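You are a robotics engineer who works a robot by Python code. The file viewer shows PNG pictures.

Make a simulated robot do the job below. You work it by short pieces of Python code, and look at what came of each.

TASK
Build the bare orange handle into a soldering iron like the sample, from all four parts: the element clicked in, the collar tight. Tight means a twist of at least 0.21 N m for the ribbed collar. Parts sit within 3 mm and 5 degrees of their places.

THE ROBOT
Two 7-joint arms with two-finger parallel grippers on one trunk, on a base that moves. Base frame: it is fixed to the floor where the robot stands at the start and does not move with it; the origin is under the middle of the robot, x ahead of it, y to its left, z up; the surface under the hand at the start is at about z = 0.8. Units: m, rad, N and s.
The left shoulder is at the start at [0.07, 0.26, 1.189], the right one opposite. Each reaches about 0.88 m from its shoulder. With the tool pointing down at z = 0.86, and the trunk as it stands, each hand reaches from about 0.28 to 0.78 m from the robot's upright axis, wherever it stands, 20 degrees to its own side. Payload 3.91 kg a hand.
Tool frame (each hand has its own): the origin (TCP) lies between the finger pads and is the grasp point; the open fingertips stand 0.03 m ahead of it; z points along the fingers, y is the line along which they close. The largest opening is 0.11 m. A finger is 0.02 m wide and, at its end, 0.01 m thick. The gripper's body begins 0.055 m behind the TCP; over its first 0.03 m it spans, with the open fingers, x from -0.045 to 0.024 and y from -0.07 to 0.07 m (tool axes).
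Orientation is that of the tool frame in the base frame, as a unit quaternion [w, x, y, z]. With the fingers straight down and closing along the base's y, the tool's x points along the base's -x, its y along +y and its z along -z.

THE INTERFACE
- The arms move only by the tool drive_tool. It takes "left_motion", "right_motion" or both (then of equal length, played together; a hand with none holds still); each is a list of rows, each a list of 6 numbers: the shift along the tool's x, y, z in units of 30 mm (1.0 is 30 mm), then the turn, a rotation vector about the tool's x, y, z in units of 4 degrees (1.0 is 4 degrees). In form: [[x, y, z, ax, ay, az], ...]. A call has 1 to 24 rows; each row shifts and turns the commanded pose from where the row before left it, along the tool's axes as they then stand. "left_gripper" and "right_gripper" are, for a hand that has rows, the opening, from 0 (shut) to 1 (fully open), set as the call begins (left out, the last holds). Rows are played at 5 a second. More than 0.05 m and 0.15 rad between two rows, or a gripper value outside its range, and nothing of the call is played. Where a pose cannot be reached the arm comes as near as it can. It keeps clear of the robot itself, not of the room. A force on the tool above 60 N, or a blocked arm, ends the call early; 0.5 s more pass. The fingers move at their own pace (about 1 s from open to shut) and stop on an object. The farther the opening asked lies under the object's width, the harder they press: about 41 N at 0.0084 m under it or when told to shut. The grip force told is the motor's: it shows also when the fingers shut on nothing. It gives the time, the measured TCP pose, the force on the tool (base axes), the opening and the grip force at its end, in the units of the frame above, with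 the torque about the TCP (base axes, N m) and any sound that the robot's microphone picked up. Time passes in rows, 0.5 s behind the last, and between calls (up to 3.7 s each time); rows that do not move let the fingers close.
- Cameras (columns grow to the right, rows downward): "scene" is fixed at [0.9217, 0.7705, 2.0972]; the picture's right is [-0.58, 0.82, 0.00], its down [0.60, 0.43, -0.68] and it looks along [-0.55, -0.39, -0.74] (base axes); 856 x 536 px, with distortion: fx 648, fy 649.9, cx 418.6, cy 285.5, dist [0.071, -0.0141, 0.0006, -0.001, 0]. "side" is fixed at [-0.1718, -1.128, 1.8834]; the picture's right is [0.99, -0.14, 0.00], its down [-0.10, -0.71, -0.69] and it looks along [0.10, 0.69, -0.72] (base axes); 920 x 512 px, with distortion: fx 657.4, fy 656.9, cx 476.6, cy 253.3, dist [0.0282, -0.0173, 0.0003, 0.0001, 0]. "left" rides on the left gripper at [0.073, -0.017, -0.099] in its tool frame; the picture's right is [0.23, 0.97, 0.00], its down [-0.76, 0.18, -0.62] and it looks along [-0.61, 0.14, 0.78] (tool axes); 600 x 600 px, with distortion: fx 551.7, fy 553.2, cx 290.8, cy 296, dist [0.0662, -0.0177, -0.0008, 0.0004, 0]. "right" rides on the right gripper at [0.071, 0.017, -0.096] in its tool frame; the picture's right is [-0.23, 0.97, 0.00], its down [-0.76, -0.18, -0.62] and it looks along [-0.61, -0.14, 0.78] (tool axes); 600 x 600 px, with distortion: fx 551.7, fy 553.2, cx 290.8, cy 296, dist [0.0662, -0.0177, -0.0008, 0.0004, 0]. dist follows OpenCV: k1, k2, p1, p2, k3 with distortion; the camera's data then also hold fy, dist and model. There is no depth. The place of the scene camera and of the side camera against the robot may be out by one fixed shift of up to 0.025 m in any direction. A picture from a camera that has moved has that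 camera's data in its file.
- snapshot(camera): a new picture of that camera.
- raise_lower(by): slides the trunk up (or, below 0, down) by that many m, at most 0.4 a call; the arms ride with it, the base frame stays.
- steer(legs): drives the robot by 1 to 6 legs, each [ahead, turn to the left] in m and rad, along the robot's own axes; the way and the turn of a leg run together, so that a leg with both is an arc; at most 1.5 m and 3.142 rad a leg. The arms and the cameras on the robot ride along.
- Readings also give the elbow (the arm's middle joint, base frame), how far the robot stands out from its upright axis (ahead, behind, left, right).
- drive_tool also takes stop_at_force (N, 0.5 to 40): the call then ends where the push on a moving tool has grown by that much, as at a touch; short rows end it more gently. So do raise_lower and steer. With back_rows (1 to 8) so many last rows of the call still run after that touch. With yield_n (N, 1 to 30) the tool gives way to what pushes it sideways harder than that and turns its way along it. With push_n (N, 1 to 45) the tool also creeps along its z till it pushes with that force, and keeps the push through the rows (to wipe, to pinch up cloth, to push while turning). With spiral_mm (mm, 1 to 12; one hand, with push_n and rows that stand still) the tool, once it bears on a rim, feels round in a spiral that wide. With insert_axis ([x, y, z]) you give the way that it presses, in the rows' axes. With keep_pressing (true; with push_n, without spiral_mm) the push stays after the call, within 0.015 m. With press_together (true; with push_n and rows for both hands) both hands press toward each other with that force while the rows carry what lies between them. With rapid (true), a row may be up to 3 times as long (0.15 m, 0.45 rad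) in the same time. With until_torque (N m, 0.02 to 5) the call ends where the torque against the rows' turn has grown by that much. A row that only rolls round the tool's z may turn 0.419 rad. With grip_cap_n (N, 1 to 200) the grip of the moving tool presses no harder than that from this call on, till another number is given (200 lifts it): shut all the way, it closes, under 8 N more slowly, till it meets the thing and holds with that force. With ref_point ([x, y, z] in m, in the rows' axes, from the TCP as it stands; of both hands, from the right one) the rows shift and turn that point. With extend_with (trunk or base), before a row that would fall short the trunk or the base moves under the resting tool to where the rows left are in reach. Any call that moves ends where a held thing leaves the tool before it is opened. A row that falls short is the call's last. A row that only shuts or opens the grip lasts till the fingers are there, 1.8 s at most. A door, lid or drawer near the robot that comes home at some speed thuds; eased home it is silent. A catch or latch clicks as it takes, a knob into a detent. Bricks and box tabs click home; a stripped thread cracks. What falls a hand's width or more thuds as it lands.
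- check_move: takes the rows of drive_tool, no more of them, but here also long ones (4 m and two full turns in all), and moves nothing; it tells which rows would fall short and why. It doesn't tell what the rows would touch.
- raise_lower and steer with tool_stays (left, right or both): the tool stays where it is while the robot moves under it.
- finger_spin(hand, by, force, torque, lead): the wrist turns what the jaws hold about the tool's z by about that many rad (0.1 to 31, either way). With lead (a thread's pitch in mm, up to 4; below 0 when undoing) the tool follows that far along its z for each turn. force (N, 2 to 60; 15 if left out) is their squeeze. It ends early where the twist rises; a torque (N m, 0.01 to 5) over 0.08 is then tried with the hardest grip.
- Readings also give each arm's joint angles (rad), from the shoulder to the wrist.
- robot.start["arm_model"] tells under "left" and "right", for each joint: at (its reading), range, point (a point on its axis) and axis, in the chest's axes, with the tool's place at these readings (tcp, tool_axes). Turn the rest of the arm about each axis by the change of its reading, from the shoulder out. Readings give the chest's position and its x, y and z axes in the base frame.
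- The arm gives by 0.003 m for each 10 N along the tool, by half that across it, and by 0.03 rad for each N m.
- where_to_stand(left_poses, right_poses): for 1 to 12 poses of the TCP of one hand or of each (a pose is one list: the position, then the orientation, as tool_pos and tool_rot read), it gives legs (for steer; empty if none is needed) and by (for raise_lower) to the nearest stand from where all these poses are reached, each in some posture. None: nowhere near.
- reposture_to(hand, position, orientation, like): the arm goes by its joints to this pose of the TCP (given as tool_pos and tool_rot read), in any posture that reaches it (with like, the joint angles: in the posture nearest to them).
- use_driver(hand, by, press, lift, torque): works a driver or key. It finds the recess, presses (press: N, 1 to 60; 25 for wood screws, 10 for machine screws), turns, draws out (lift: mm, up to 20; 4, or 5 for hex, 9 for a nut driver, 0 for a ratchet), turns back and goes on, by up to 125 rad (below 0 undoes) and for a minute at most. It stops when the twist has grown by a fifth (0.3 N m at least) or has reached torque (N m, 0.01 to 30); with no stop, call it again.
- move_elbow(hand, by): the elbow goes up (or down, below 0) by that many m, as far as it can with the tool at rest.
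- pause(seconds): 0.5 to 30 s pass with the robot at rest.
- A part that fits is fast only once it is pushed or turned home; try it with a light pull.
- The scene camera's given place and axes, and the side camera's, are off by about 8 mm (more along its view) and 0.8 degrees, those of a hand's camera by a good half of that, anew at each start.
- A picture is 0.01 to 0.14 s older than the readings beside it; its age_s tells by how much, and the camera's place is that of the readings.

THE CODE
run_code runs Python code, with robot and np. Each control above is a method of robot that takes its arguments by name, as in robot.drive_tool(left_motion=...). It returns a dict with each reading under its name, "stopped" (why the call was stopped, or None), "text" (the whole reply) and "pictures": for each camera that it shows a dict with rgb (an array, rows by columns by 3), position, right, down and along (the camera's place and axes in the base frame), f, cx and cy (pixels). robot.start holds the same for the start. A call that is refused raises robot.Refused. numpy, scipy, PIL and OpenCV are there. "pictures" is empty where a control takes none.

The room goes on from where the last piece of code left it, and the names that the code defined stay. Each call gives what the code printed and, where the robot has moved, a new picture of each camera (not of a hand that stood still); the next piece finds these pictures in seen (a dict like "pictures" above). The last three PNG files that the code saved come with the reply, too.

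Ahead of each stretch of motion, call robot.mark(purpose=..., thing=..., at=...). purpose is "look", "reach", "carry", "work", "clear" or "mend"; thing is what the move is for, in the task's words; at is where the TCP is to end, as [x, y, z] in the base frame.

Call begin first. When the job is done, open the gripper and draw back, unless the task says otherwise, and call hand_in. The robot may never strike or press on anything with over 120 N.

Request:
begin()

```text
The code runs in /workdir/runs/start0.
time_s: 0.0
left_tool_pos: [0.457, -0.0194, 1.2339]
left_tool_rot: [0.0, 0.0, 1.0, -0.001]
left_force: [0.8, -0.7, -0.2]
left_torque: [0.0, 0.0, 0.01]
left_finger_gap: 0.1099
left_grip_force: 0.1
left_joint angles: [2.676, -0.141, -2.244, 1.532, -0.67, 1.115, -2.887]
left_elbow: [0.2552, 0.1844, 1.5117]
right_tool_pos: [0.4295, -0.464, 1.1622]
right_tool_rot: [0.0, 0.0, 1.0, 0.0]
right_force: [0.8, 0.1, 0.7]
right_torque: [0.01, -0.02, -0.01]
right_finger_gap: 0.11
right_grip_force: 0.0
right_joint angles: [-0.311, 2.381, 0.372, 1.868, -1.243, 0.702, 2.274]
right_elbow: [0.1833, -0.5126, 1.448]
trunk travel left (down, up): [-0.699, 0.241]
robot x, y, heading: [-0.0028, 0.0018, -0.0]
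stands out: [0.505, 0.284, 0.324, 0.596]
chest position: [0.0007, 0.0001, 1.1872]
chest axes: [[1.0, 0.0, -0.0001], [0.0, 1.0, 0.0002], [0.0001, -0.0002, 1.0]]
at 0 s; pictures: scene, right, left, side
```

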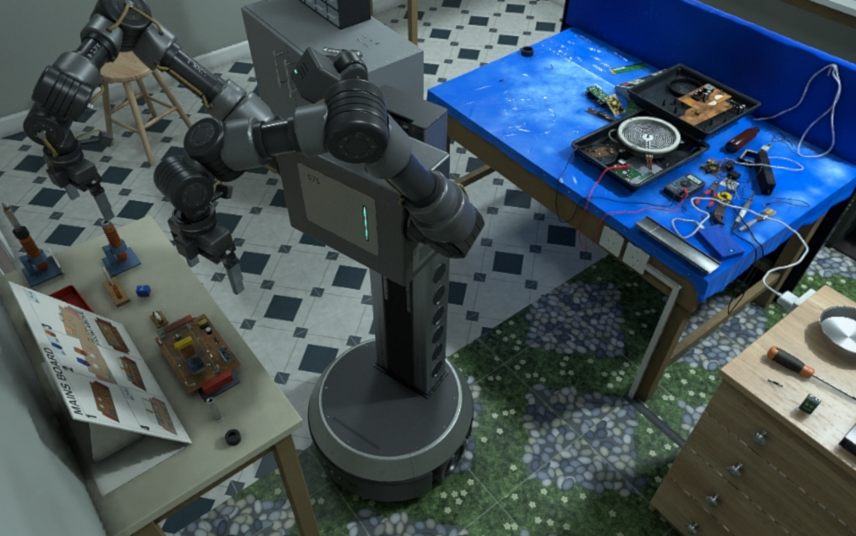

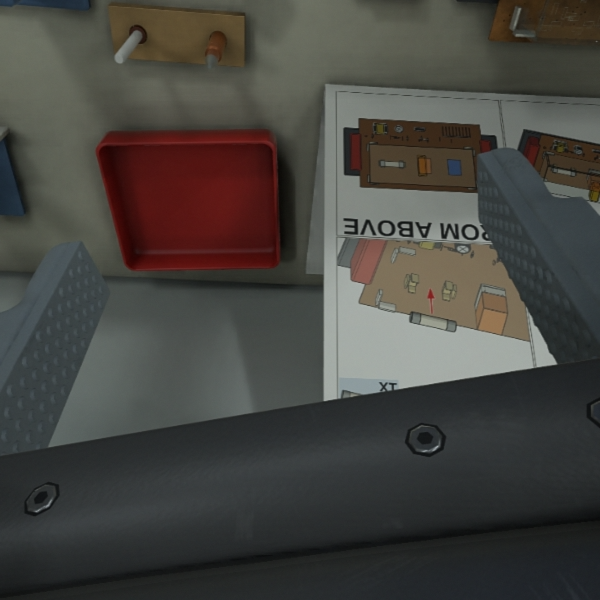

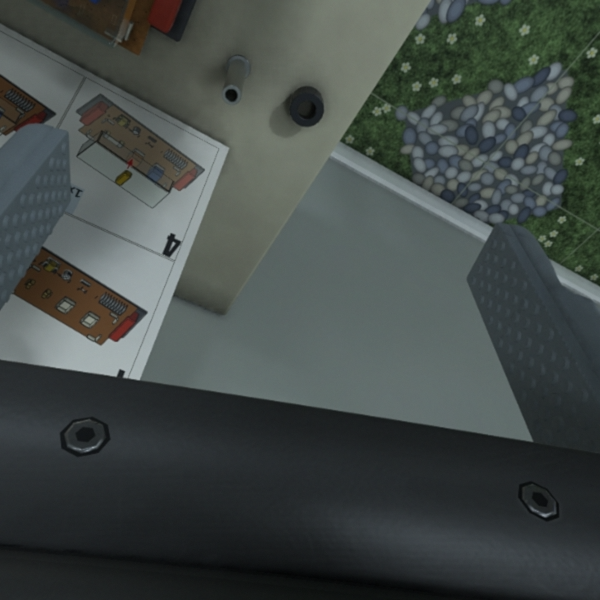

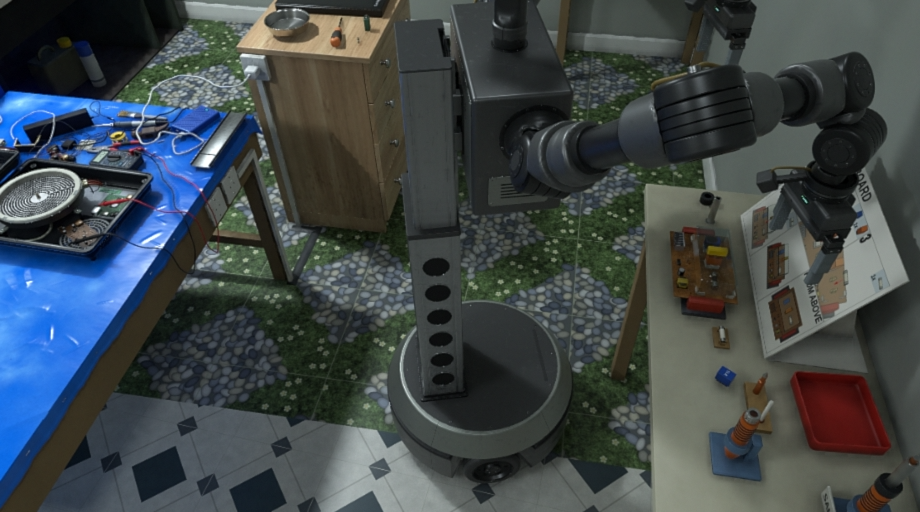

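```python
from PIL import Image
import cv2
S=robot.start
print(S.keys())
for k,p in S['pictures'].items():
    print(k,{a:(b if a!='rgb' else b.shape) for a,b in p.items()})
print(S['arm_model'])
def crop(p,box,scale,name):
    im=Image.fromarray(p['rgb'] if isinstance(p,dict) else p).crop(box)
    im=im.resize((int(im.width*scale),int(im.height*scale)),Image.LANCZOS); im.save(name); return im
P=S['pictures']
crop(P['scene'],(0,180,260,470),4,'a.png')
crop(P['side'],(660,300,920,512),4.5,'b.png')
crop(P['left'],(180,20,380,160),5,'c.png')
```

```text
dict_keys(['stopped', 'text', 'time_s', 'left_tool_pos', 'left_tool_rot', 'left_force', 'left_torque', 'left_finger_gap', 'left_grip_force', 'left_joint angles', 'left_elbow', 'right_tool_pos', 'right_tool_rot', 'right_force', 'right_torque', 'right_finger_gap', 'right_grip_force', 'right_joint angles', 'right_elbow', 'trunk travel left (down, up)', 'robot x, y, heading', 'stands out', 'chest position', 'chest axes', 'pictures', 'arm_model'])
scene {'position': array([0.9217, 0.7705, 2.0972]), 'right': array([-0.5786,  0.8156,  0.    ]), 'down': array([ 0.6014,  0.4267, -0.6755]), 'along': array([-0.5509, -0.3908, -0.7374]), 'f': 648.0, 'cx': 418.6, 'cy': 285.5, 'fy': 649.9, 'dist': array([ 0.071 , -0.0141,  0.0006, -0.001 ,  0.    ]), 'model': 'radial', 'age_s': 0.076, 'rgb': (536, 856, 3)}
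right {'position': array([ 0.3591, -0.4479,  1.2582]), 'right': array([2.276e-01, 9.738e-01, 5.000e-04]), 'down': array([ 0.762 , -0.1784,  0.6225]), 'along': array([ 0.6062, -0.1413, -0.7826]), 'f': 551.7, 'cx': 290.8, 'cy': 296.0, 'fy': 553.2, 'dist': array([ 0.0662, -0.0177, -0.0008,  0.0004,  0.    ]), 'model': 'radial', 'age_s': 0.096, 'rgb': (600, 600, 3)}
left {'position': array([ 0.3827, -0.0368,  1.3336]), 'right': array([-2.267e-01,  9.739e-01, -9.000e-04]), 'down': array([0.7612, 0.1778, 0.6238]), 'along': array([ 0.6076,  0.1408, -0.7816]), 'f': 551.7, 'cx': 290.8, 'cy': 296.0, 'fy': 553.2, 'dist': array([ 0.0662, -0.0177, -0.0008,  0.0004,  0.    ]), 'model': 'radial', 'age_s': 0.079, 'rgb': (600, 600, 3)}
side {'position': array([-0.1718, -1.128 ,  1.8834]), 'right': array([ 0.9901, -0.1407,  0.    ]), 'down': array([-0.1014, -0.7133, -0.6935]), 'along': array([ 0.0976,  0.6866, -0.7205]), 'f': 657.4, 'cx': 476.6, 'cy': 253.3, 'fy': 656.9, 'dist': array([ 0.0282, -0.0173,  0.0003,  0.0001,  0.    ]), 'model': 'radial', 'age_s': 0.083, 'rgb': (512, 920, 3)}
{'left': {'at': [2.67489, -0.14067, -2.24519, 1.53292, -0.67056, 1.11561, -2.88712], 'range': [[-1.15192, 2.96706], [-0.40143, 2.56563], [-2.56563, 2.56563], [0.03491, 2.51327], [-1.46608, 1.46608], [-2.00713, 2.00713], [-3.00197, 3.00197]], 'point': [[0.0698, 0.1881, 0.0], [0.0698, 0.2604, 0.0], [0.1204, 0.2445, 0.1004], [0.2541, 0.1834, 0.3229], [0.3891, -0.0006, 0.2708], [0.4565, -0.0181, 0.2367], [0.4565, -0.0181, 0.1817]], 'axis': [[0.0, -1.0, 0.0002], [-0.8931, 0.0001, 0.4498], [-0.4453, 0.14, -0.8844], [0.737, 0.6182, -0.2733], [-0.4257, 0.1106, -0.8981], [0.2513, 0.9679, 0.0001], [0.0001, -0.0001, 1.0]], 'slides': [False, False, False, False, False, False, False], 'tcp': [0.4565, -0.0181, 0.0467],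 'tool_axes': [[-1.0, -0.0004, 0.0001], [-0.0004, 1.0, 0.0001], [-0.0001, 0.0001, -1.0]]}, 'right': {'at': [-0.30997, 2.38028, 0.37106, 1.86768, -1.24267, 0.70197, 2.27364], 'range': [[-1.15192, 2.96706], [-0.40143, 2.56563], [-2.56563, 2.56563], [0.03491, 2.51327], [-1.46608, 1.46608], [-2.00713, 2.00713], [-3.00197, 3.00197]], 'point': [[0.0698, -0.1875, 0.0001], [0.0698, -0.2599, 0.0001], [0.0949, -0.3382, 0.0784], [0.1832, -0.5127, 0.2597], [0.3974, -0.4257, 0.2227], [0.4298, -0.4639, 0.1635], [0.4298, -0.4639, 0.1085]], 'axis': [[0.0, -1.0, 0.0002], [-0.9524, 0.0001, 0.3049], [0.2207, -0.6897, 0.6896], [-0.1494, 0.6748, 0.7227], [0.493, -0.5828, 0.646], [0.7633, 0.6461, 0.0003], [0.0005, 0.0, -1.0]], 'slides': [False, False, False, False, False, False, False], 'tcp': [0.4299, -0.4639, -0.0265], 'tool_axes': [[-1.0, 0.0003, -0.0005], [0.0003, 1.0, 0.0], [0.0005, 0.0, -1.0]]}}
at 0 s; pictures: a.png, b.png, c.png
```

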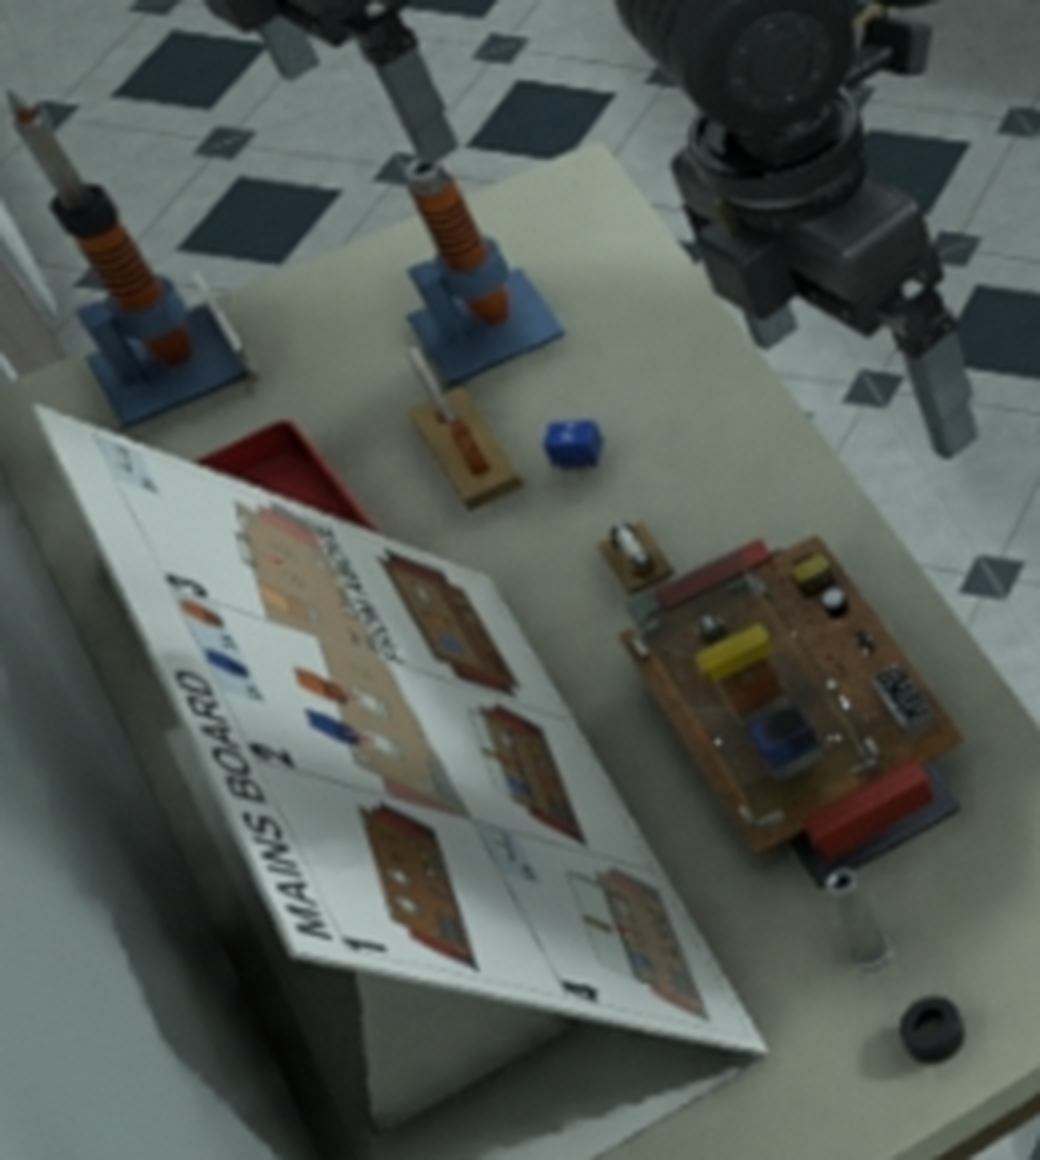

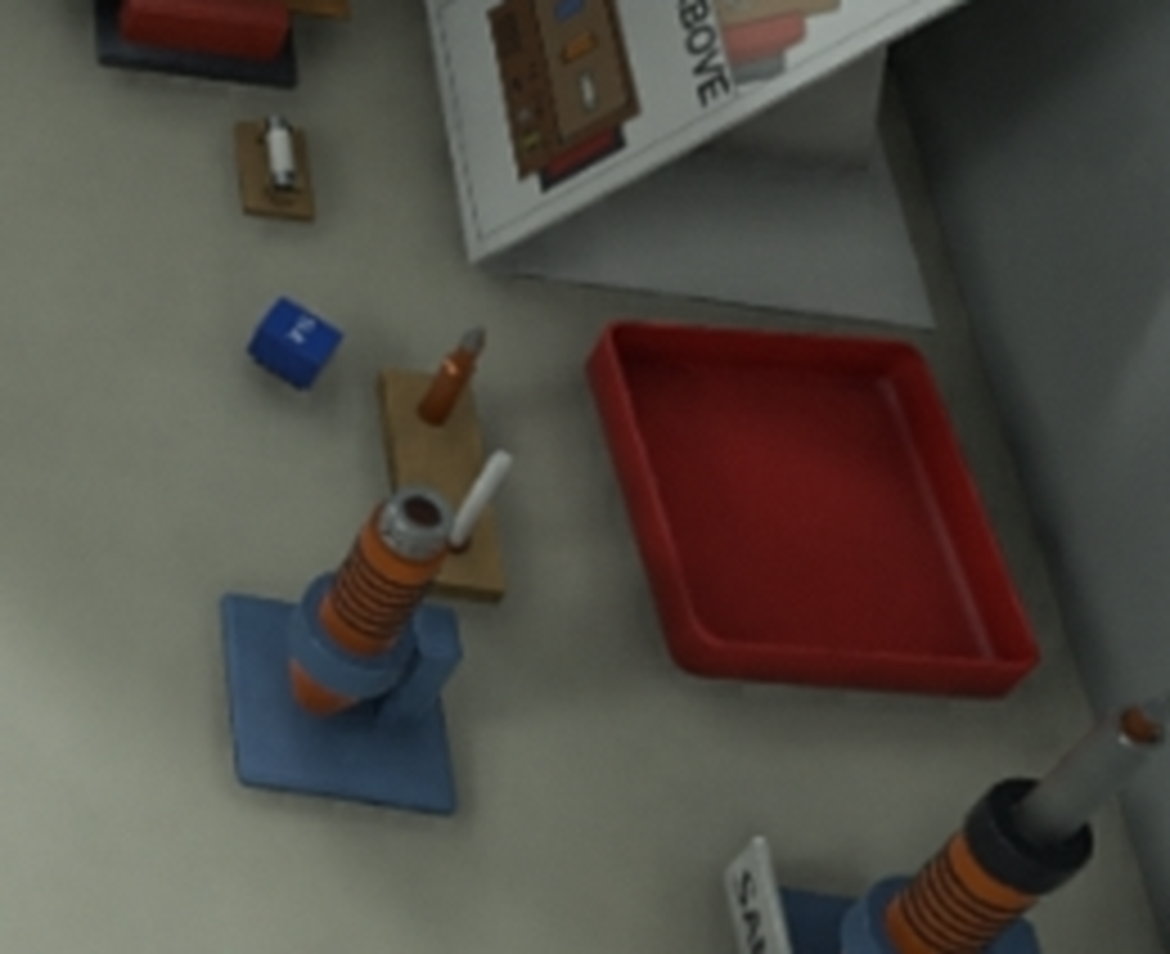

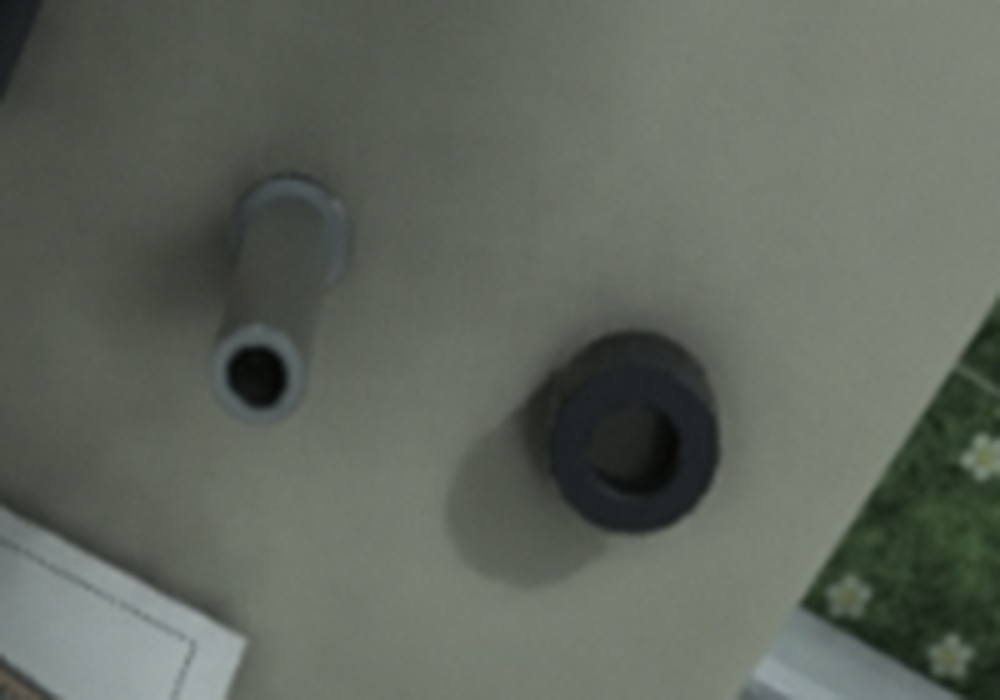

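```python
crop(P['right'],(90,0,270,90),6,'a.png')
crop(P['side'],(680,180,740,235),14,'b.png')
crop(P['scene'],(0,195,80,295),10,'c.png')
```

```text
at 0 s; pictures: a.png, b.png, c.png
```

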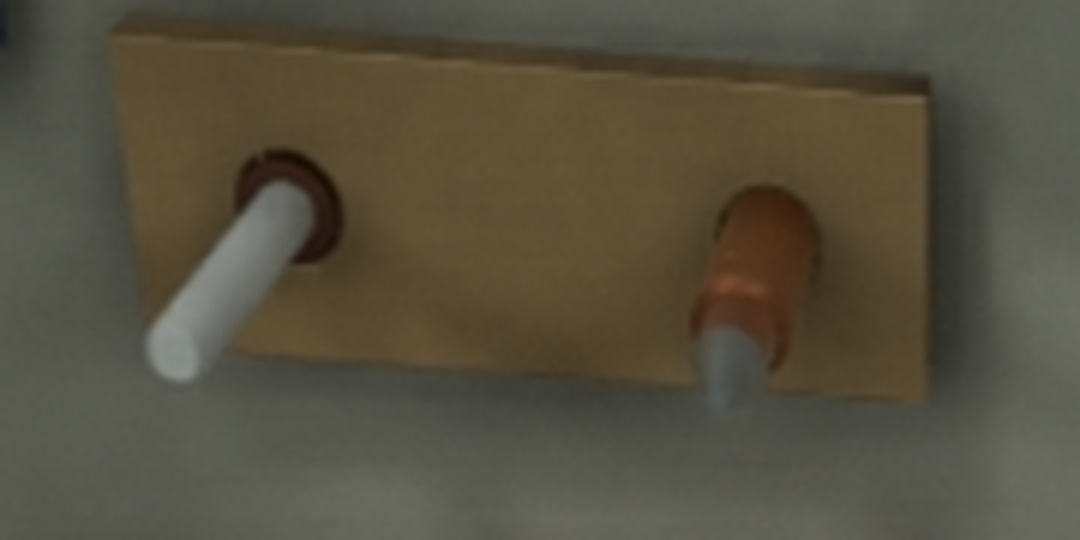

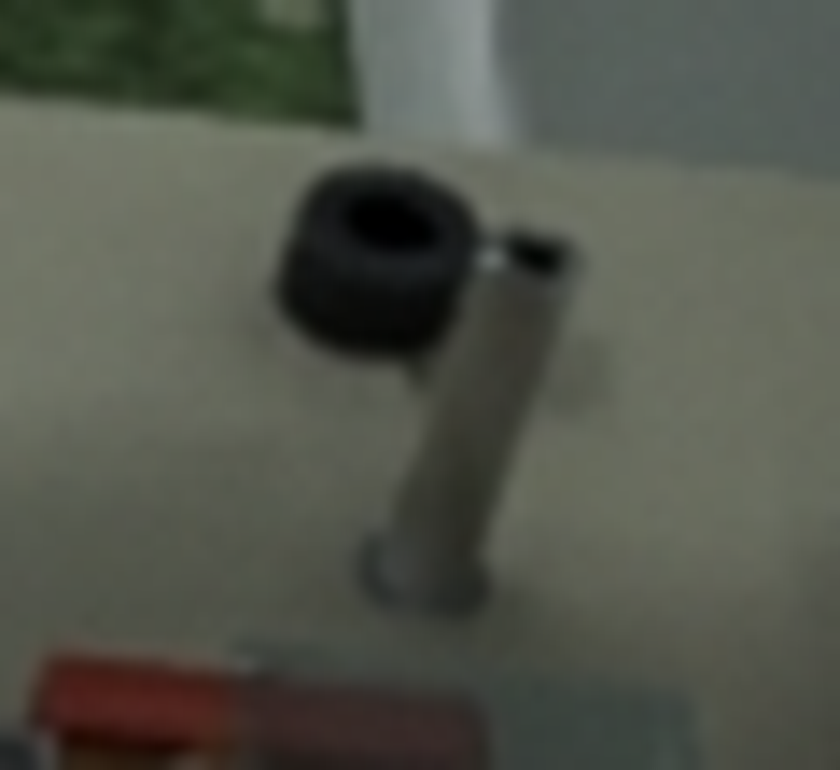

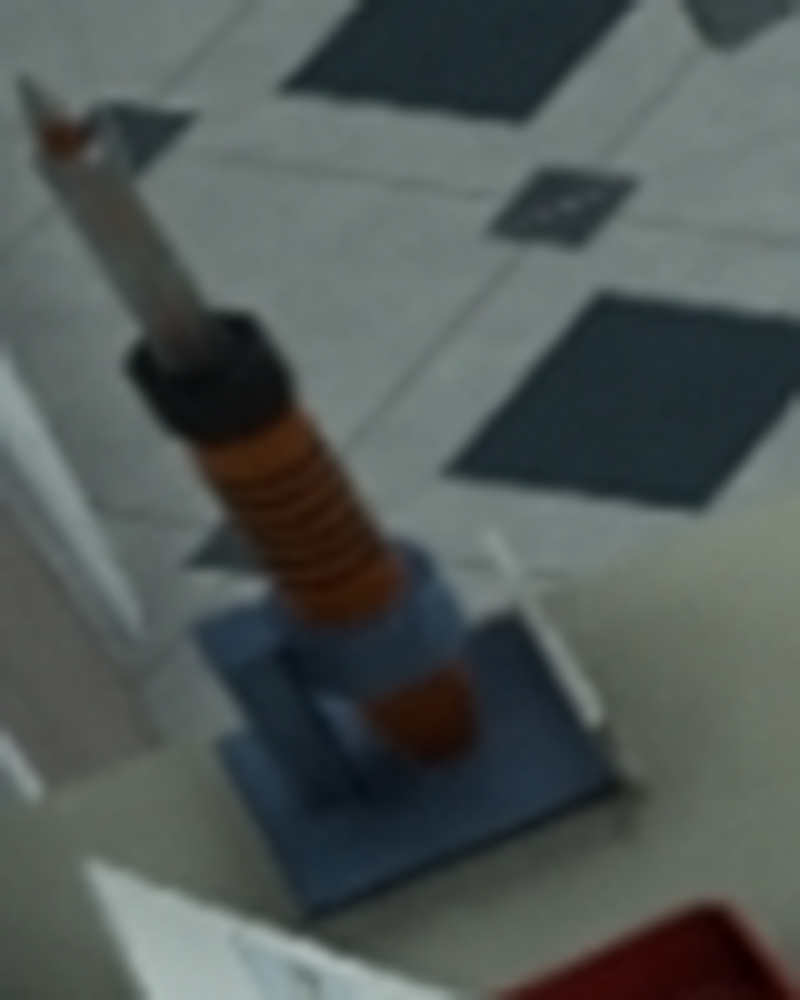

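```python
from scipy.spatial.transform import Rotation as Rot
def Kof(p): return np.array([[p['f'],0,p['cx']],[0,p['fy'],p['cy']],[0,0,1.]])
def Rof(p):
    R=np.array([p['right'],p['down'],p['along']]).T
    u,s,vt=np.linalg.svd(R); return u@vt
def ray(p,uv):
    n=cv2.undistortPoints(np.array([[uv]],float),Kof(p),np.array(p['dist']))[0,0]
    d=Rof(p)@np.array([n[0],n[1],1.]); return np.array(p['position']),d/np.linalg.norm(d)
def proj(p,X):
    X=np.atleast_2d(np.array(X,float)); c=(X-np.array(p['position']))@Rof(p)
    return cv2.projectPoints(c,np.zeros(3),np.zeros(3),Kof(p),np.array(p['dist']))[0][:,0]
def tri(obs):
    A=np.zeros((3,3));b=np.zeros(3);rs=[ray(p,uv) for p,uv in obs]
    for o,d in rs:
        M=np.eye(3)-np.outer(d,d);A+=M;b+=M@o
    X=np.linalg.solve(A,b)
    return X,[round(float(np.linalg.norm(np.cross(X-o,d))),4) for o,d in rs]
def onz(p,uv,z):
    o,d=ray(p,uv); return o+d*(z-o[2])/d[2]
np.set_printoptions(precision=4,suppress=True,linewidth=150)
sc,sd,L0,R0=P['scene'],P['side'],P['left'],P['right']
def c2(box,s,x,y): return (box[0]+x/s-0.5,box[1]+y/s-0.5)
fs=lambda x,y:c2((0,180),4,x,y)
fd=lambda x,y:c2((660,300),4.5,x,y)
fl=lambda x,y:c2((180,20),5,x,y)
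fr=lambda x,y:c2((90,0),6,x,y)
fd2=lambda x,y:c2((680,180),14,x,y)
pts={
'elem top':[(sc,fs(415,351)),(sd,fd(501,459)),(R0,fr(176,351))],
'elem base':[(sc,fs(447,416)),(sd,fd(458,541)),(R0,fr(289,207))],
'tip top':[(sd,fd(481,329)),(R0,fr(720,402))],
'tip base':[(sc,fs(479,466)),(sd,fd(433,414)),(R0,fr(768,238))],
'handle top':[(sc,fs(424,170)),(sd,fd(421,510))],
'sleeve top':[(sc,fs(840,881)),(sd,fd2(532,255)),(L0,fl(258,376))],
'sleeve base':[(sc,fs(873,953)),(sd,fd2(425,570)),(L0,fl(291,235))],
'collar top':[(sc,fs(931,1021)),(sd,fd2(388,220)),(L0,fl(635,448))],
'rack c1':[(sc,fs(521,476)),(sd,fd(383,372)),(R0,fr(927,97))],
'rack c2':[(sc,fs(470,497)),(R0,fr(925,402))],
'rack c3':[(sc,fs(411,410)),(sd,fd(503,592))],
'card corner':[(sc,fs(490,573)),(sd,fd(472,262)),(R0,(326,84))],
'card corner2':[(sc,fs(765,1050)),(L0,fl(247,640))],
'stand c':[(sc,fs(563,330)),(sd,fd(224,596))],
}
for k,v in pts.items(): print(k,*tri(v))
for k in ['elem top','elem base','tip base','sleeve top','sleeve base','collar top']:
    v=pts[k]; print(k,tri(v[:2])[0],tri(v[1:])[0],tri([v[0],v[2]])[0])
```

```text
elem top [ 0.4305 -0.5856  0.867 ] [0.0061, 0.0046, 0.0088]
elem base [ 0.4314 -0.5864  0.8053] [0.0061, 0.004, 0.0081]
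tip top [ 0.4557 -0.527   0.8573] [0.0045, 0.0045]
tip base [ 0.4475 -0.5295  0.8073] [0.0051, 0.0049, 0.0082]
handle top [ 0.3463 -0.6426  0.9378] [0.0006, 0.0006]
sleeve top [ 0.5475 -0.0552  0.8672] [0.004, 0.0037, 0.0056]
sleeve base [ 0.5474 -0.0546  0.7939] [0.0033, 0.0036, 0.0048]
collar top [0.564  0.0151 0.8124] [0.0032, 0.0041, 0.0052]
rack c1 [ 0.437  -0.5052  0.8037] [0.0059, 0.0045, 0.0084]
rack c2 [ 0.4703 -0.508   0.8184] [0.006, 0.006]
rack c3 [ 0.4354 -0.6131  0.8042] [0.0012, 0.0012]
card corner [ 0.4995 -0.4556  0.8027] [0.0053, 0.0049, 0.0078]
card corner2 [ 0.6227 -0.0475  0.8097] [0.0031, 0.0031]
stand c [ 0.3271 -0.5976  0.7997] [0.0009, 0.0009]
elem top [ 0.4249 -0.5886  0.8665] [ 0.4368 -0.5853  0.8572] [ 0.4326 -0.5759  0.8812]
elem base [ 0.4264 -0.5892  0.805 ] [ 0.4378 -0.586   0.7949] [ 0.4331 -0.5775  0.8187]
tip base [ 0.4424 -0.5329  0.8066] [ 0.4545 -0.5275  0.794 ] [ 0.4493 -0.5224  0.8196]
sleeve top [ 0.5458 -0.0601  0.867 ] [ 0.5525 -0.0501  0.8572] [ 0.547  -0.0511  0.8768]
sleeve base [ 0.5464 -0.0585  0.7939] [ 0.5519 -0.0504  0.7851] [ 0.5465 -0.0507  0.8026]
collar top [0.5628 0.0109 0.8117] [0.5698 0.0212 0.8014] [0.5631 0.0184 0.821 ]
at 0 s; pictures: none, as the robot has not moved
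```

```python
f3=lambda x,y:c2((0,195),10,x,y)
X,e=tri([(sc,f3(193,350)),(sd,fd(1040,825))]);print('sample collar top',X,e)
X2,e=tri([(sc,f3(68,145)),(sd,fd(1139,728))]);print('sample sleeve top',X2,e)
def zon(p,uv,xy):
    o,d=ray(p,uv); t=np.dot(np.array(xy)-o[:2],d[:2])/np.dot(d[:2],d[:2]); return o+t*d
for n,uv in [('tip',f3(20,73)),('sleeve top',f3(68,145)),('collar top',f3(193,350)),('base',f3(435,735))]: print(n,zon(sc,uv,X[:2]))
crop(sc,(10,90,260,310),4.4,'a.png')
crop(sd,(680,0,900,300),3.6,'b.png')
crop(sd,(700,360,790,490),8,'c.png')
print(S['text'])
```

```text
sample collar top [ 0.4923 -0.7835  0.9446] [0.0004, 0.0004]
sample sleeve top [ 0.492  -0.7833  1.0126] [0.0008, 0.0008]
tip [ 0.4917 -0.7833  1.0353]
sleeve top [ 0.4913 -0.7832  1.0121]
collar top [ 0.492  -0.7834  0.9444]
base [ 0.4919 -0.7834  0.8036]
time_s: 0.0
left_tool_pos: [0.457, -0.0194, 1.2339]
left_tool_rot: [0.0, 0.0, 1.0, -0.001]
left_force: [0.8, -0.7, -0.2]
left_torque: [0.0, 0.0, 0.01]
left_finger_gap: 0.1099
left_grip_force: 0.1
left_joint angles: [2.676, -0.141, -2.244, 1.532, -0.67, 1.115, -2.887]
left_elbow: [0.2552, 0.1844, 1.5117]
right_tool_pos: [0.4295, -0.464, 1.1622]
right_tool_rot: [0.0, 0.0, 1.0, 0.0]
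right_force: [0.8, 0.1, 0.7]
right_torque: [0.01, -0.02, -0.01]
right_finger_gap: 0.11
right_grip_force: 0.0
right_joint angles: [-0.311, 2.381, 0.372, 1.868, -1.243, 0.702, 2.274]
right_elbow: [0.1833, -0.5126, 1.448]
trunk travel left (down, up): [-0.699, 0.241]
robot x, y, heading: [-0.0028, 0.0018, -0.0]
stands out: [0.505, 0.284, 0.324, 0.596]
chest position: [0.0007, 0.0001, 1.1872]
chest axes: [[1.0, 0.0, -0.0001], [0.0, 1.0, 0.0002], [0.0001, -0.0002, 1.0]]
at 0 s; pictures: a.png, b.png, c.png
```

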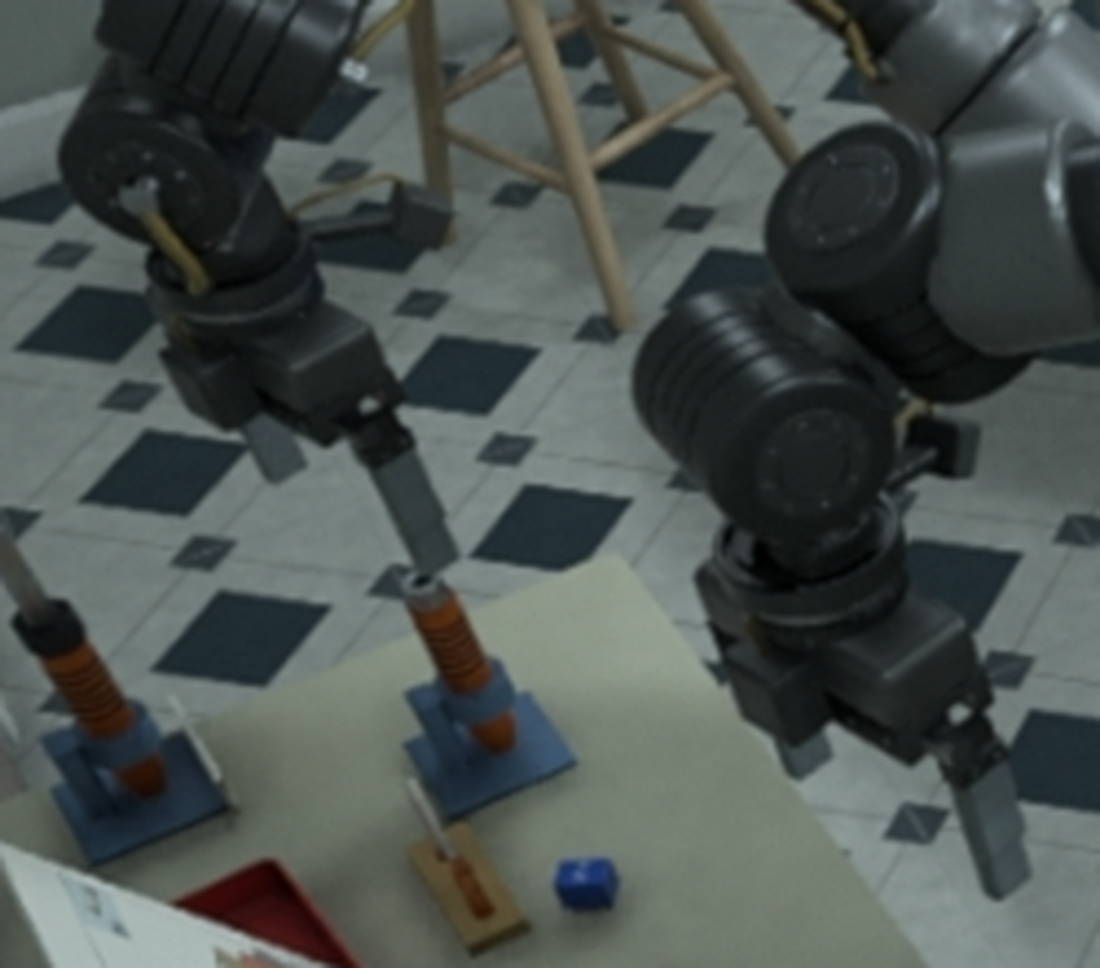

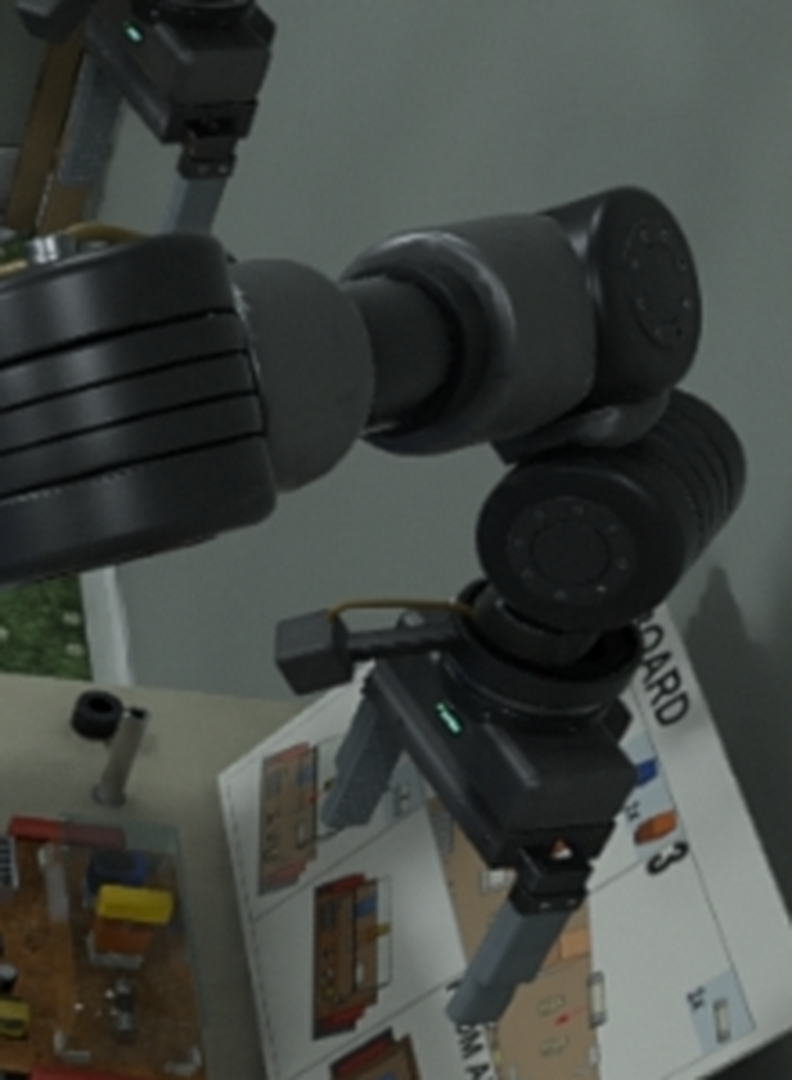

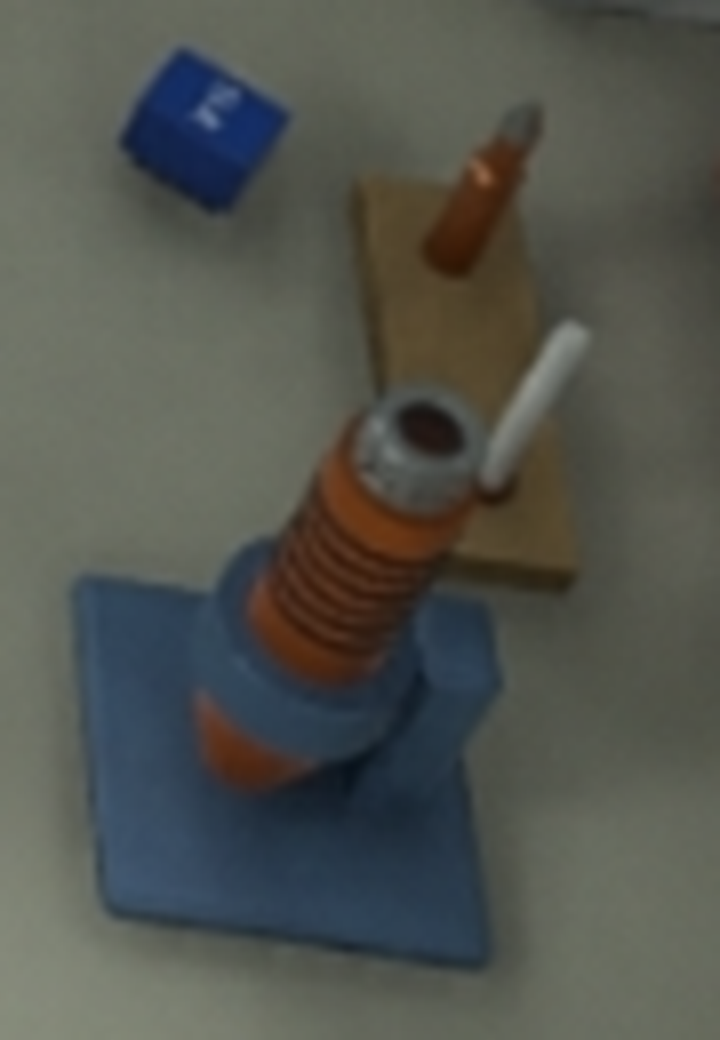

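```python
def q2R(q): return Rot.from_quat([q[1],q[2],q[3],q[0]]).as_matrix()
def R2q(R):
    q=Rot.from_matrix(R).as_quat(); return [float(q[3]),float(q[0]),float(q[1]),float(q[2])]
Rt=q2R(S['right_tool_rot']); pt=np.array(S['right_tool_pos'])
tc0=Rt.T@(R0['position']-pt); Rc0=Rt.T@Rof(R0)
print(tc0,Rc0.T)
for s in (-1,1):
    for x in (-.01,.01):
        print(s,x,proj(R0,pt+Rt@np.array([x,s*.055,.03])),proj(R0,pt+Rt@np.array([x,s*.065,.03])))
def bright(p,g=0.6):
    a=p['rgb'] if isinstance(p,dict) else p
    return (255*(a/255.)**g).astype(np.uint8)
crop(bright(R0),(0,220,150,470),4.5,'a.png')
crop(bright(R0),(450,130,600,380),4.5,'b.png')
r=robot.snapshot(camera='right'); print({k:v for k,v in r.items() if k!='pictures'})
print({a:(b if a!='rgb' else b.shape) for a,b in r['pictures']['right'].items()})
print(np.abs(r['pictures']['right']['rgb'].astype(int)-R0['rgb']).mean())
```

```text
[ 0.0704  0.0161 -0.096 ] [[-0.2276  0.9738 -0.0005]
 [-0.762  -0.1784 -0.6225]
 [-0.6062 -0.1413  0.7826]]
-1 -0.01 [[110.8941 280.0942]] [[ 77.9365 286.4499]]
-1 0.01 [[ 77.7011 220.0463]] [[ 42.0732 227.3638]]
1 -0.01 [[511.7577 200.751 ]] [[553.7723 192.2331]]
1 0.01 [[513.7008 125.3737]] [[559.9371 114.8241]]
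{'stopped': None, 'text': 'taken', 'taken': ''}
{'position': array([ 0.3591, -0.4479,  1.2582]), 'right': array([0.2276, 0.9738, 0.0005]), 'down': array([ 0.762 , -0.1784,  0.6225]), 'along': array([ 0.6062, -0.1413, -0.7826]), 'f': 551.7, 'cx': 290.8, 'cy': 296.0, 'fy': 553.2, 'dist': array([ 0.0662, -0.0177, -0.0008,  0.0004,  0.    ]), 'model': 'radial', 'age_s': 0.096, 'rgb': (600, 600, 3)}
1.1822388888888888
at 0 s; pictures: a.png, b.png
```

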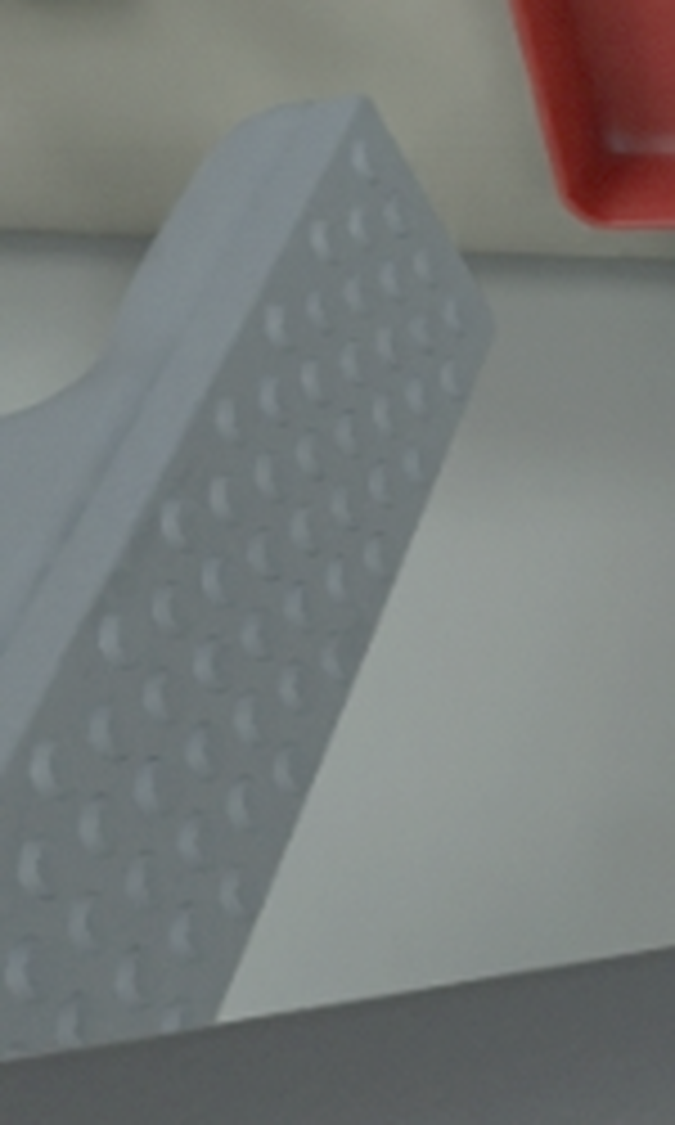

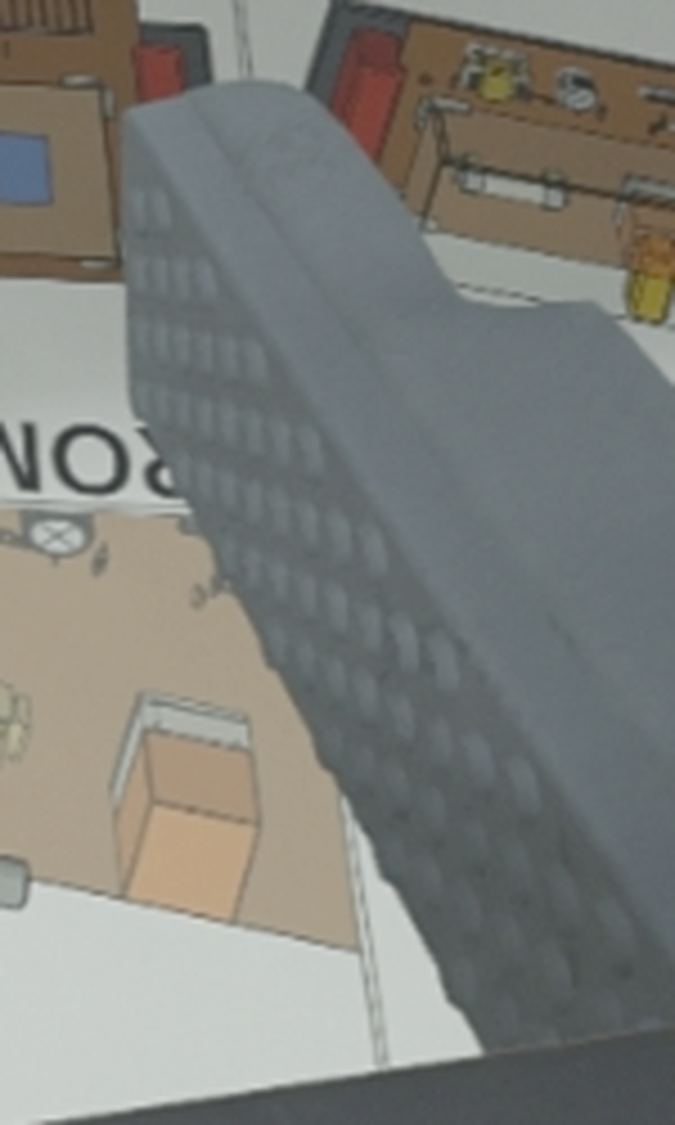

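```python
from scipy.spatial.transform import Slerp
from scipy.interpolate import CubicSpline, PchipInterpolator
RD=np.diag([-1.,1,-1])
def ori(yaw=0,tilt=0):
    # tilt>0: the upright axis leans toward the tool's +x (camera) side
    return Rot.from_euler('z',yaw,degrees=True).as_matrix()@RD@Rot.from_euler('y',tilt,degrees=True).as_matrix()
print(ori(0,30).T@np.array([0,0,1.]))
def rows_of(p0,R0_,poses):
    rows=[];p,R=np.array(p0,float),R0_
    for p1,R1 in poses:
        rows.append([*map(float,R.T@(np.array(p1)-p)/0.03),*map(float,np.degrees(Rot.from_matrix(R.T@R1).as_rotvec())/4)])
        p,R=np.array(p1,float),R1
    return rows
def chk(poses,hand='right',st=None):
    st=st or LAST
    r=robot.check_move(**{hand+'_motion':rows_of(st[hand+'_tool_pos'],q2R(st[hand+'_tool_rot']),poses)}); print(r['text']); return r
LAST=S
r=chk([((.436,-.584,.93),ori()),((.436,-.584,.86),ori()),((.436,-.584,1.0),ori()),((.355,-.64,1.04),ori()),((.355,-.64,.99),ori()),((.355,-.64,1.09),ori()),((.55,-.05,.98),ori()),((.55,-.05,.87),ori())])
print(r)
print(tri([(sc,fs(38,405)),(sd,(907,279))]), tri([(sc,fs(295,953)),(sd,(852,147))]))
```

```text
[ 0.5    0.    -0.866]
right hand would fall short: row 7, 8 (row 7: joint 1, 2 at its end (1 is at the shoulder); short by 0.195 m and 0.0 rad; another posture of the arm reaches the last pose; with extend_with the robot looks for a place from which the rows are in reach)
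{'stopped': None, 'text': 'right hand would fall short: row 7, 8 (row 7: joint 1, 2 at its end (1 is at the shoulder); short by 0.195 m and 0.0 rad; another posture of the arm reaches the last pose; with extend_with the robot looks for a place from which the rows are in reach)', 'right hand would fall short': 'row 7, 8 (row 7: joint 1, 2 at its end (1 is at the shoulder); short by 0.195 m and 0.0 rad; another posture of the arm reaches the last pose; with extend_with the robot looks for a place from which the rows are in reach)', 'pictures': {}}
(array([ 0.6398, -0.5011,  1.0584]), [0.0008, 0.0008]) (array([ 0.7656, -0.1223,  1.0348]), [0.0026, 0.0026])
at 0 s; pictures: scene, side
```

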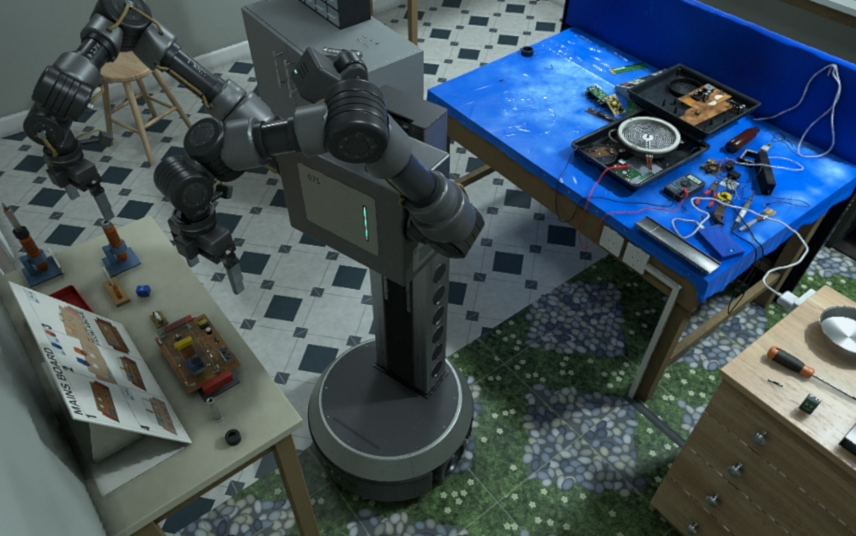

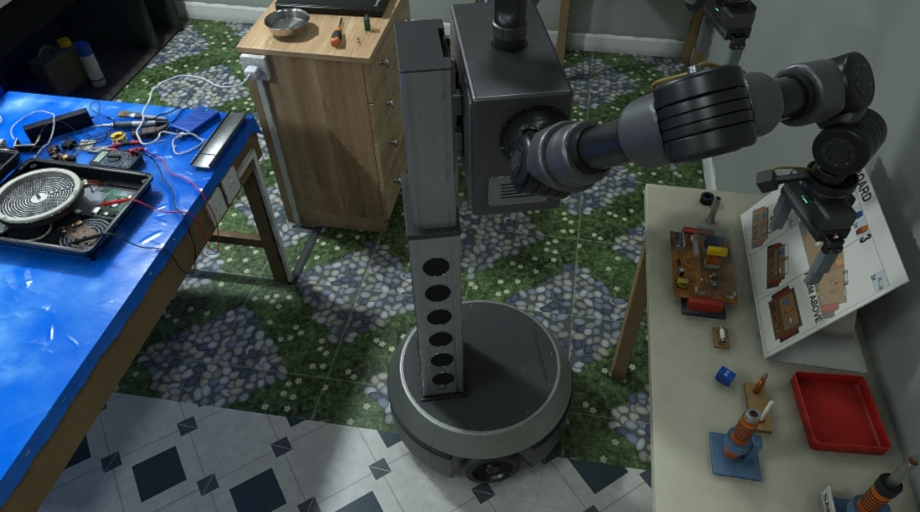

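```python
from scipy.optimize import least_squares
AM=S['arm_model']
def rotm(a,t):
    K=np.array([[0,-a[2],a[1]],[a[2],0,-a[0]],[-a[1],a[0],0]]);return np.eye(3)+np.sin(t)*K+(1-np.cos(t))*K@K
MM={h:dict(at=np.array(m['at']),rng=np.array(m['range']),pt=np.array(m['point']),ax=np.array(m['axis'])/np.linalg.norm(m['axis'],axis=1)[:,None],tcp=np.array(m['tcp']),R=np.array(m['tool_axes']).T) for h,m in AM.items()}
CH=np.array(S['chest position'])
def fk(q,h='right',ch=None,full=False):
    ch=CH if ch is None else ch
    m=MM[h];R=np.eye(3);t=np.zeros(3);ps=[];axs=[]
    for i in range(7):
        ps.append(R@m['pt'][i]+t+ch);axs.append(R@m['ax'][i])
        Ri=rotm(m['ax'][i],q[i]-m['at'][i]);t=t+R@(m['pt'][i]-Ri@m['pt'][i]);R=R@Ri
    p=R@m['tcp']+t+ch
    if full: return p,R@m['R'],np.array(ps),np.array(axs)
    return p,R@m['R']
def ik(p,R,q0,h='right',ch=None,it=60,center=0.0,marg=0.03):
    m=MM[h];q=np.array(q0,float);lo,hi=m['rng'].T;mid=(lo+hi)/2;half=(hi-lo)/2
    for k in range(it):
        pp,RR,ps,ax=fk(q,h,ch,True)
        e=np.r_[p-pp,0.3*cv2.Rodrigues(R@RR.T)[0].ravel()]
        J=np.r_[np.cross(ax,pp-ps).T,0.3*ax.T]
        free=np.ones(7)
        for _ in range(3):
            Jf=J*free;Ji=Jf.T@np.linalg.inv(Jf@Jf.T+1e-4*np.eye(6))
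            dq=Ji@e
            if center and k<it-8: dq+=free*((np.eye(7)-Ji@Jf)@(-center*((q-mid)/half)**7/half))
            bad=((q+dq<lo+marg)&(dq<0)&(q<lo+marg+1e-3))|((q+dq>hi-marg)&(dq>0)&(q>hi-marg-1e-3))
            if not bad.any():break
            free[bad]=0
        n=np.abs(dq).max()
        if n>0.3:dq*=0.3/n
        q=np.clip(q+dq,lo+marg,hi-marg)
        if n<1e-4:break
    return q,np.linalg.norm(e)
rng=np.random.default_rng(0)
def allik(p,R,h='right',n=25,ch=None):
    out=[];lo,hi=MM[h]['rng'].T
    for i in range(n):
        q,e=ik(np.array(p),R,rng.uniform(lo,hi),h,ch,it=80,center=0.4)
        if e<1e-3 and all(np.abs(q-o).max()>0.5 for o in out): out.append(q)
    return out
for name,p,R in [('elem',(.436,-.584,.86),ori()),('handle',(.355,-.64,1.0),ori()),('handle hi',(.355,-.64,1.12),ori()),('sleeve',(.55,-.05,.87),ori()),('sleeve y50',(.55,-.05,.87),ori(50)),('collar',(.565,.018,.83),ori(180,30)),('collar',(.565,.018,.83),ori(-90,30)),('collar',(.565,.018,.83),ori(90,30))]:
    print(name)
    for q in allik(p,R): print('   ',q.round(2),fk(q,full=True)[2][3].round(2))
```

```text
elem
    [-0.93  2.15  0.15  1.65 -0.69  0.27  2.11] [ 0.26 -0.57  1.29]
    [1.86 0.3  2.22 1.63 0.83 0.24 2.79] [ 0.42 -0.39  1.27]
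    [ 1.74  1.26 -2.05  1.56 -1.26  0.06  1.87] [ 0.21 -0.61  1.2 ]
handle
    [-0.2   2.12 -0.28  1.76 -0.96  0.43  1.88] [ 0.14 -0.59  1.37]
    [2.22 0.37 1.95 1.78 0.83 0.47 2.5 ] [ 0.35 -0.42  1.38]
handle hi
    [2.49 0.29 1.89 1.72 0.77 0.77 2.52] [ 0.29 -0.4   1.46]
    [-0.09  2.31 -0.27  1.67 -1.1   0.69  1.78] [ 0.12 -0.55  1.43]
sleeve
    [ 1.66  0.05 -1.94  1.39 -1.23  0.15  2.92] [ 0.45 -0.25  1.21]
sleeve y50
    [ 1.71  0.03 -2.04  1.42 -1.13  0.21  2.1 ] [ 0.45 -0.24  1.23]
collar
    [ 0.77 -0.11 -1.27  1.42  1.44 -1.78  2.97] [ 0.34 -0.19  0.93]
    [ 1.54 -0.1  -1.99  1.49 -1.17 -0.52  0.03] [ 0.44 -0.19  1.17]
    [ 0.56 -0.09 -0.74  1.6  -0.3  -1.7  -2.1 ] [ 0.29 -0.21  0.88]
collar
    [ 1.41  0.21 -1.74  1.35 -0.86  0.11 -2.  ] [ 0.44 -0.31  1.12]
    [ 0.62 -0.37 -0.26  1.31  1.04 -1.97  1.02] [ 0.3  -0.12  0.92]
collar
at 0 s; pictures: none, as the robot has not moved
```

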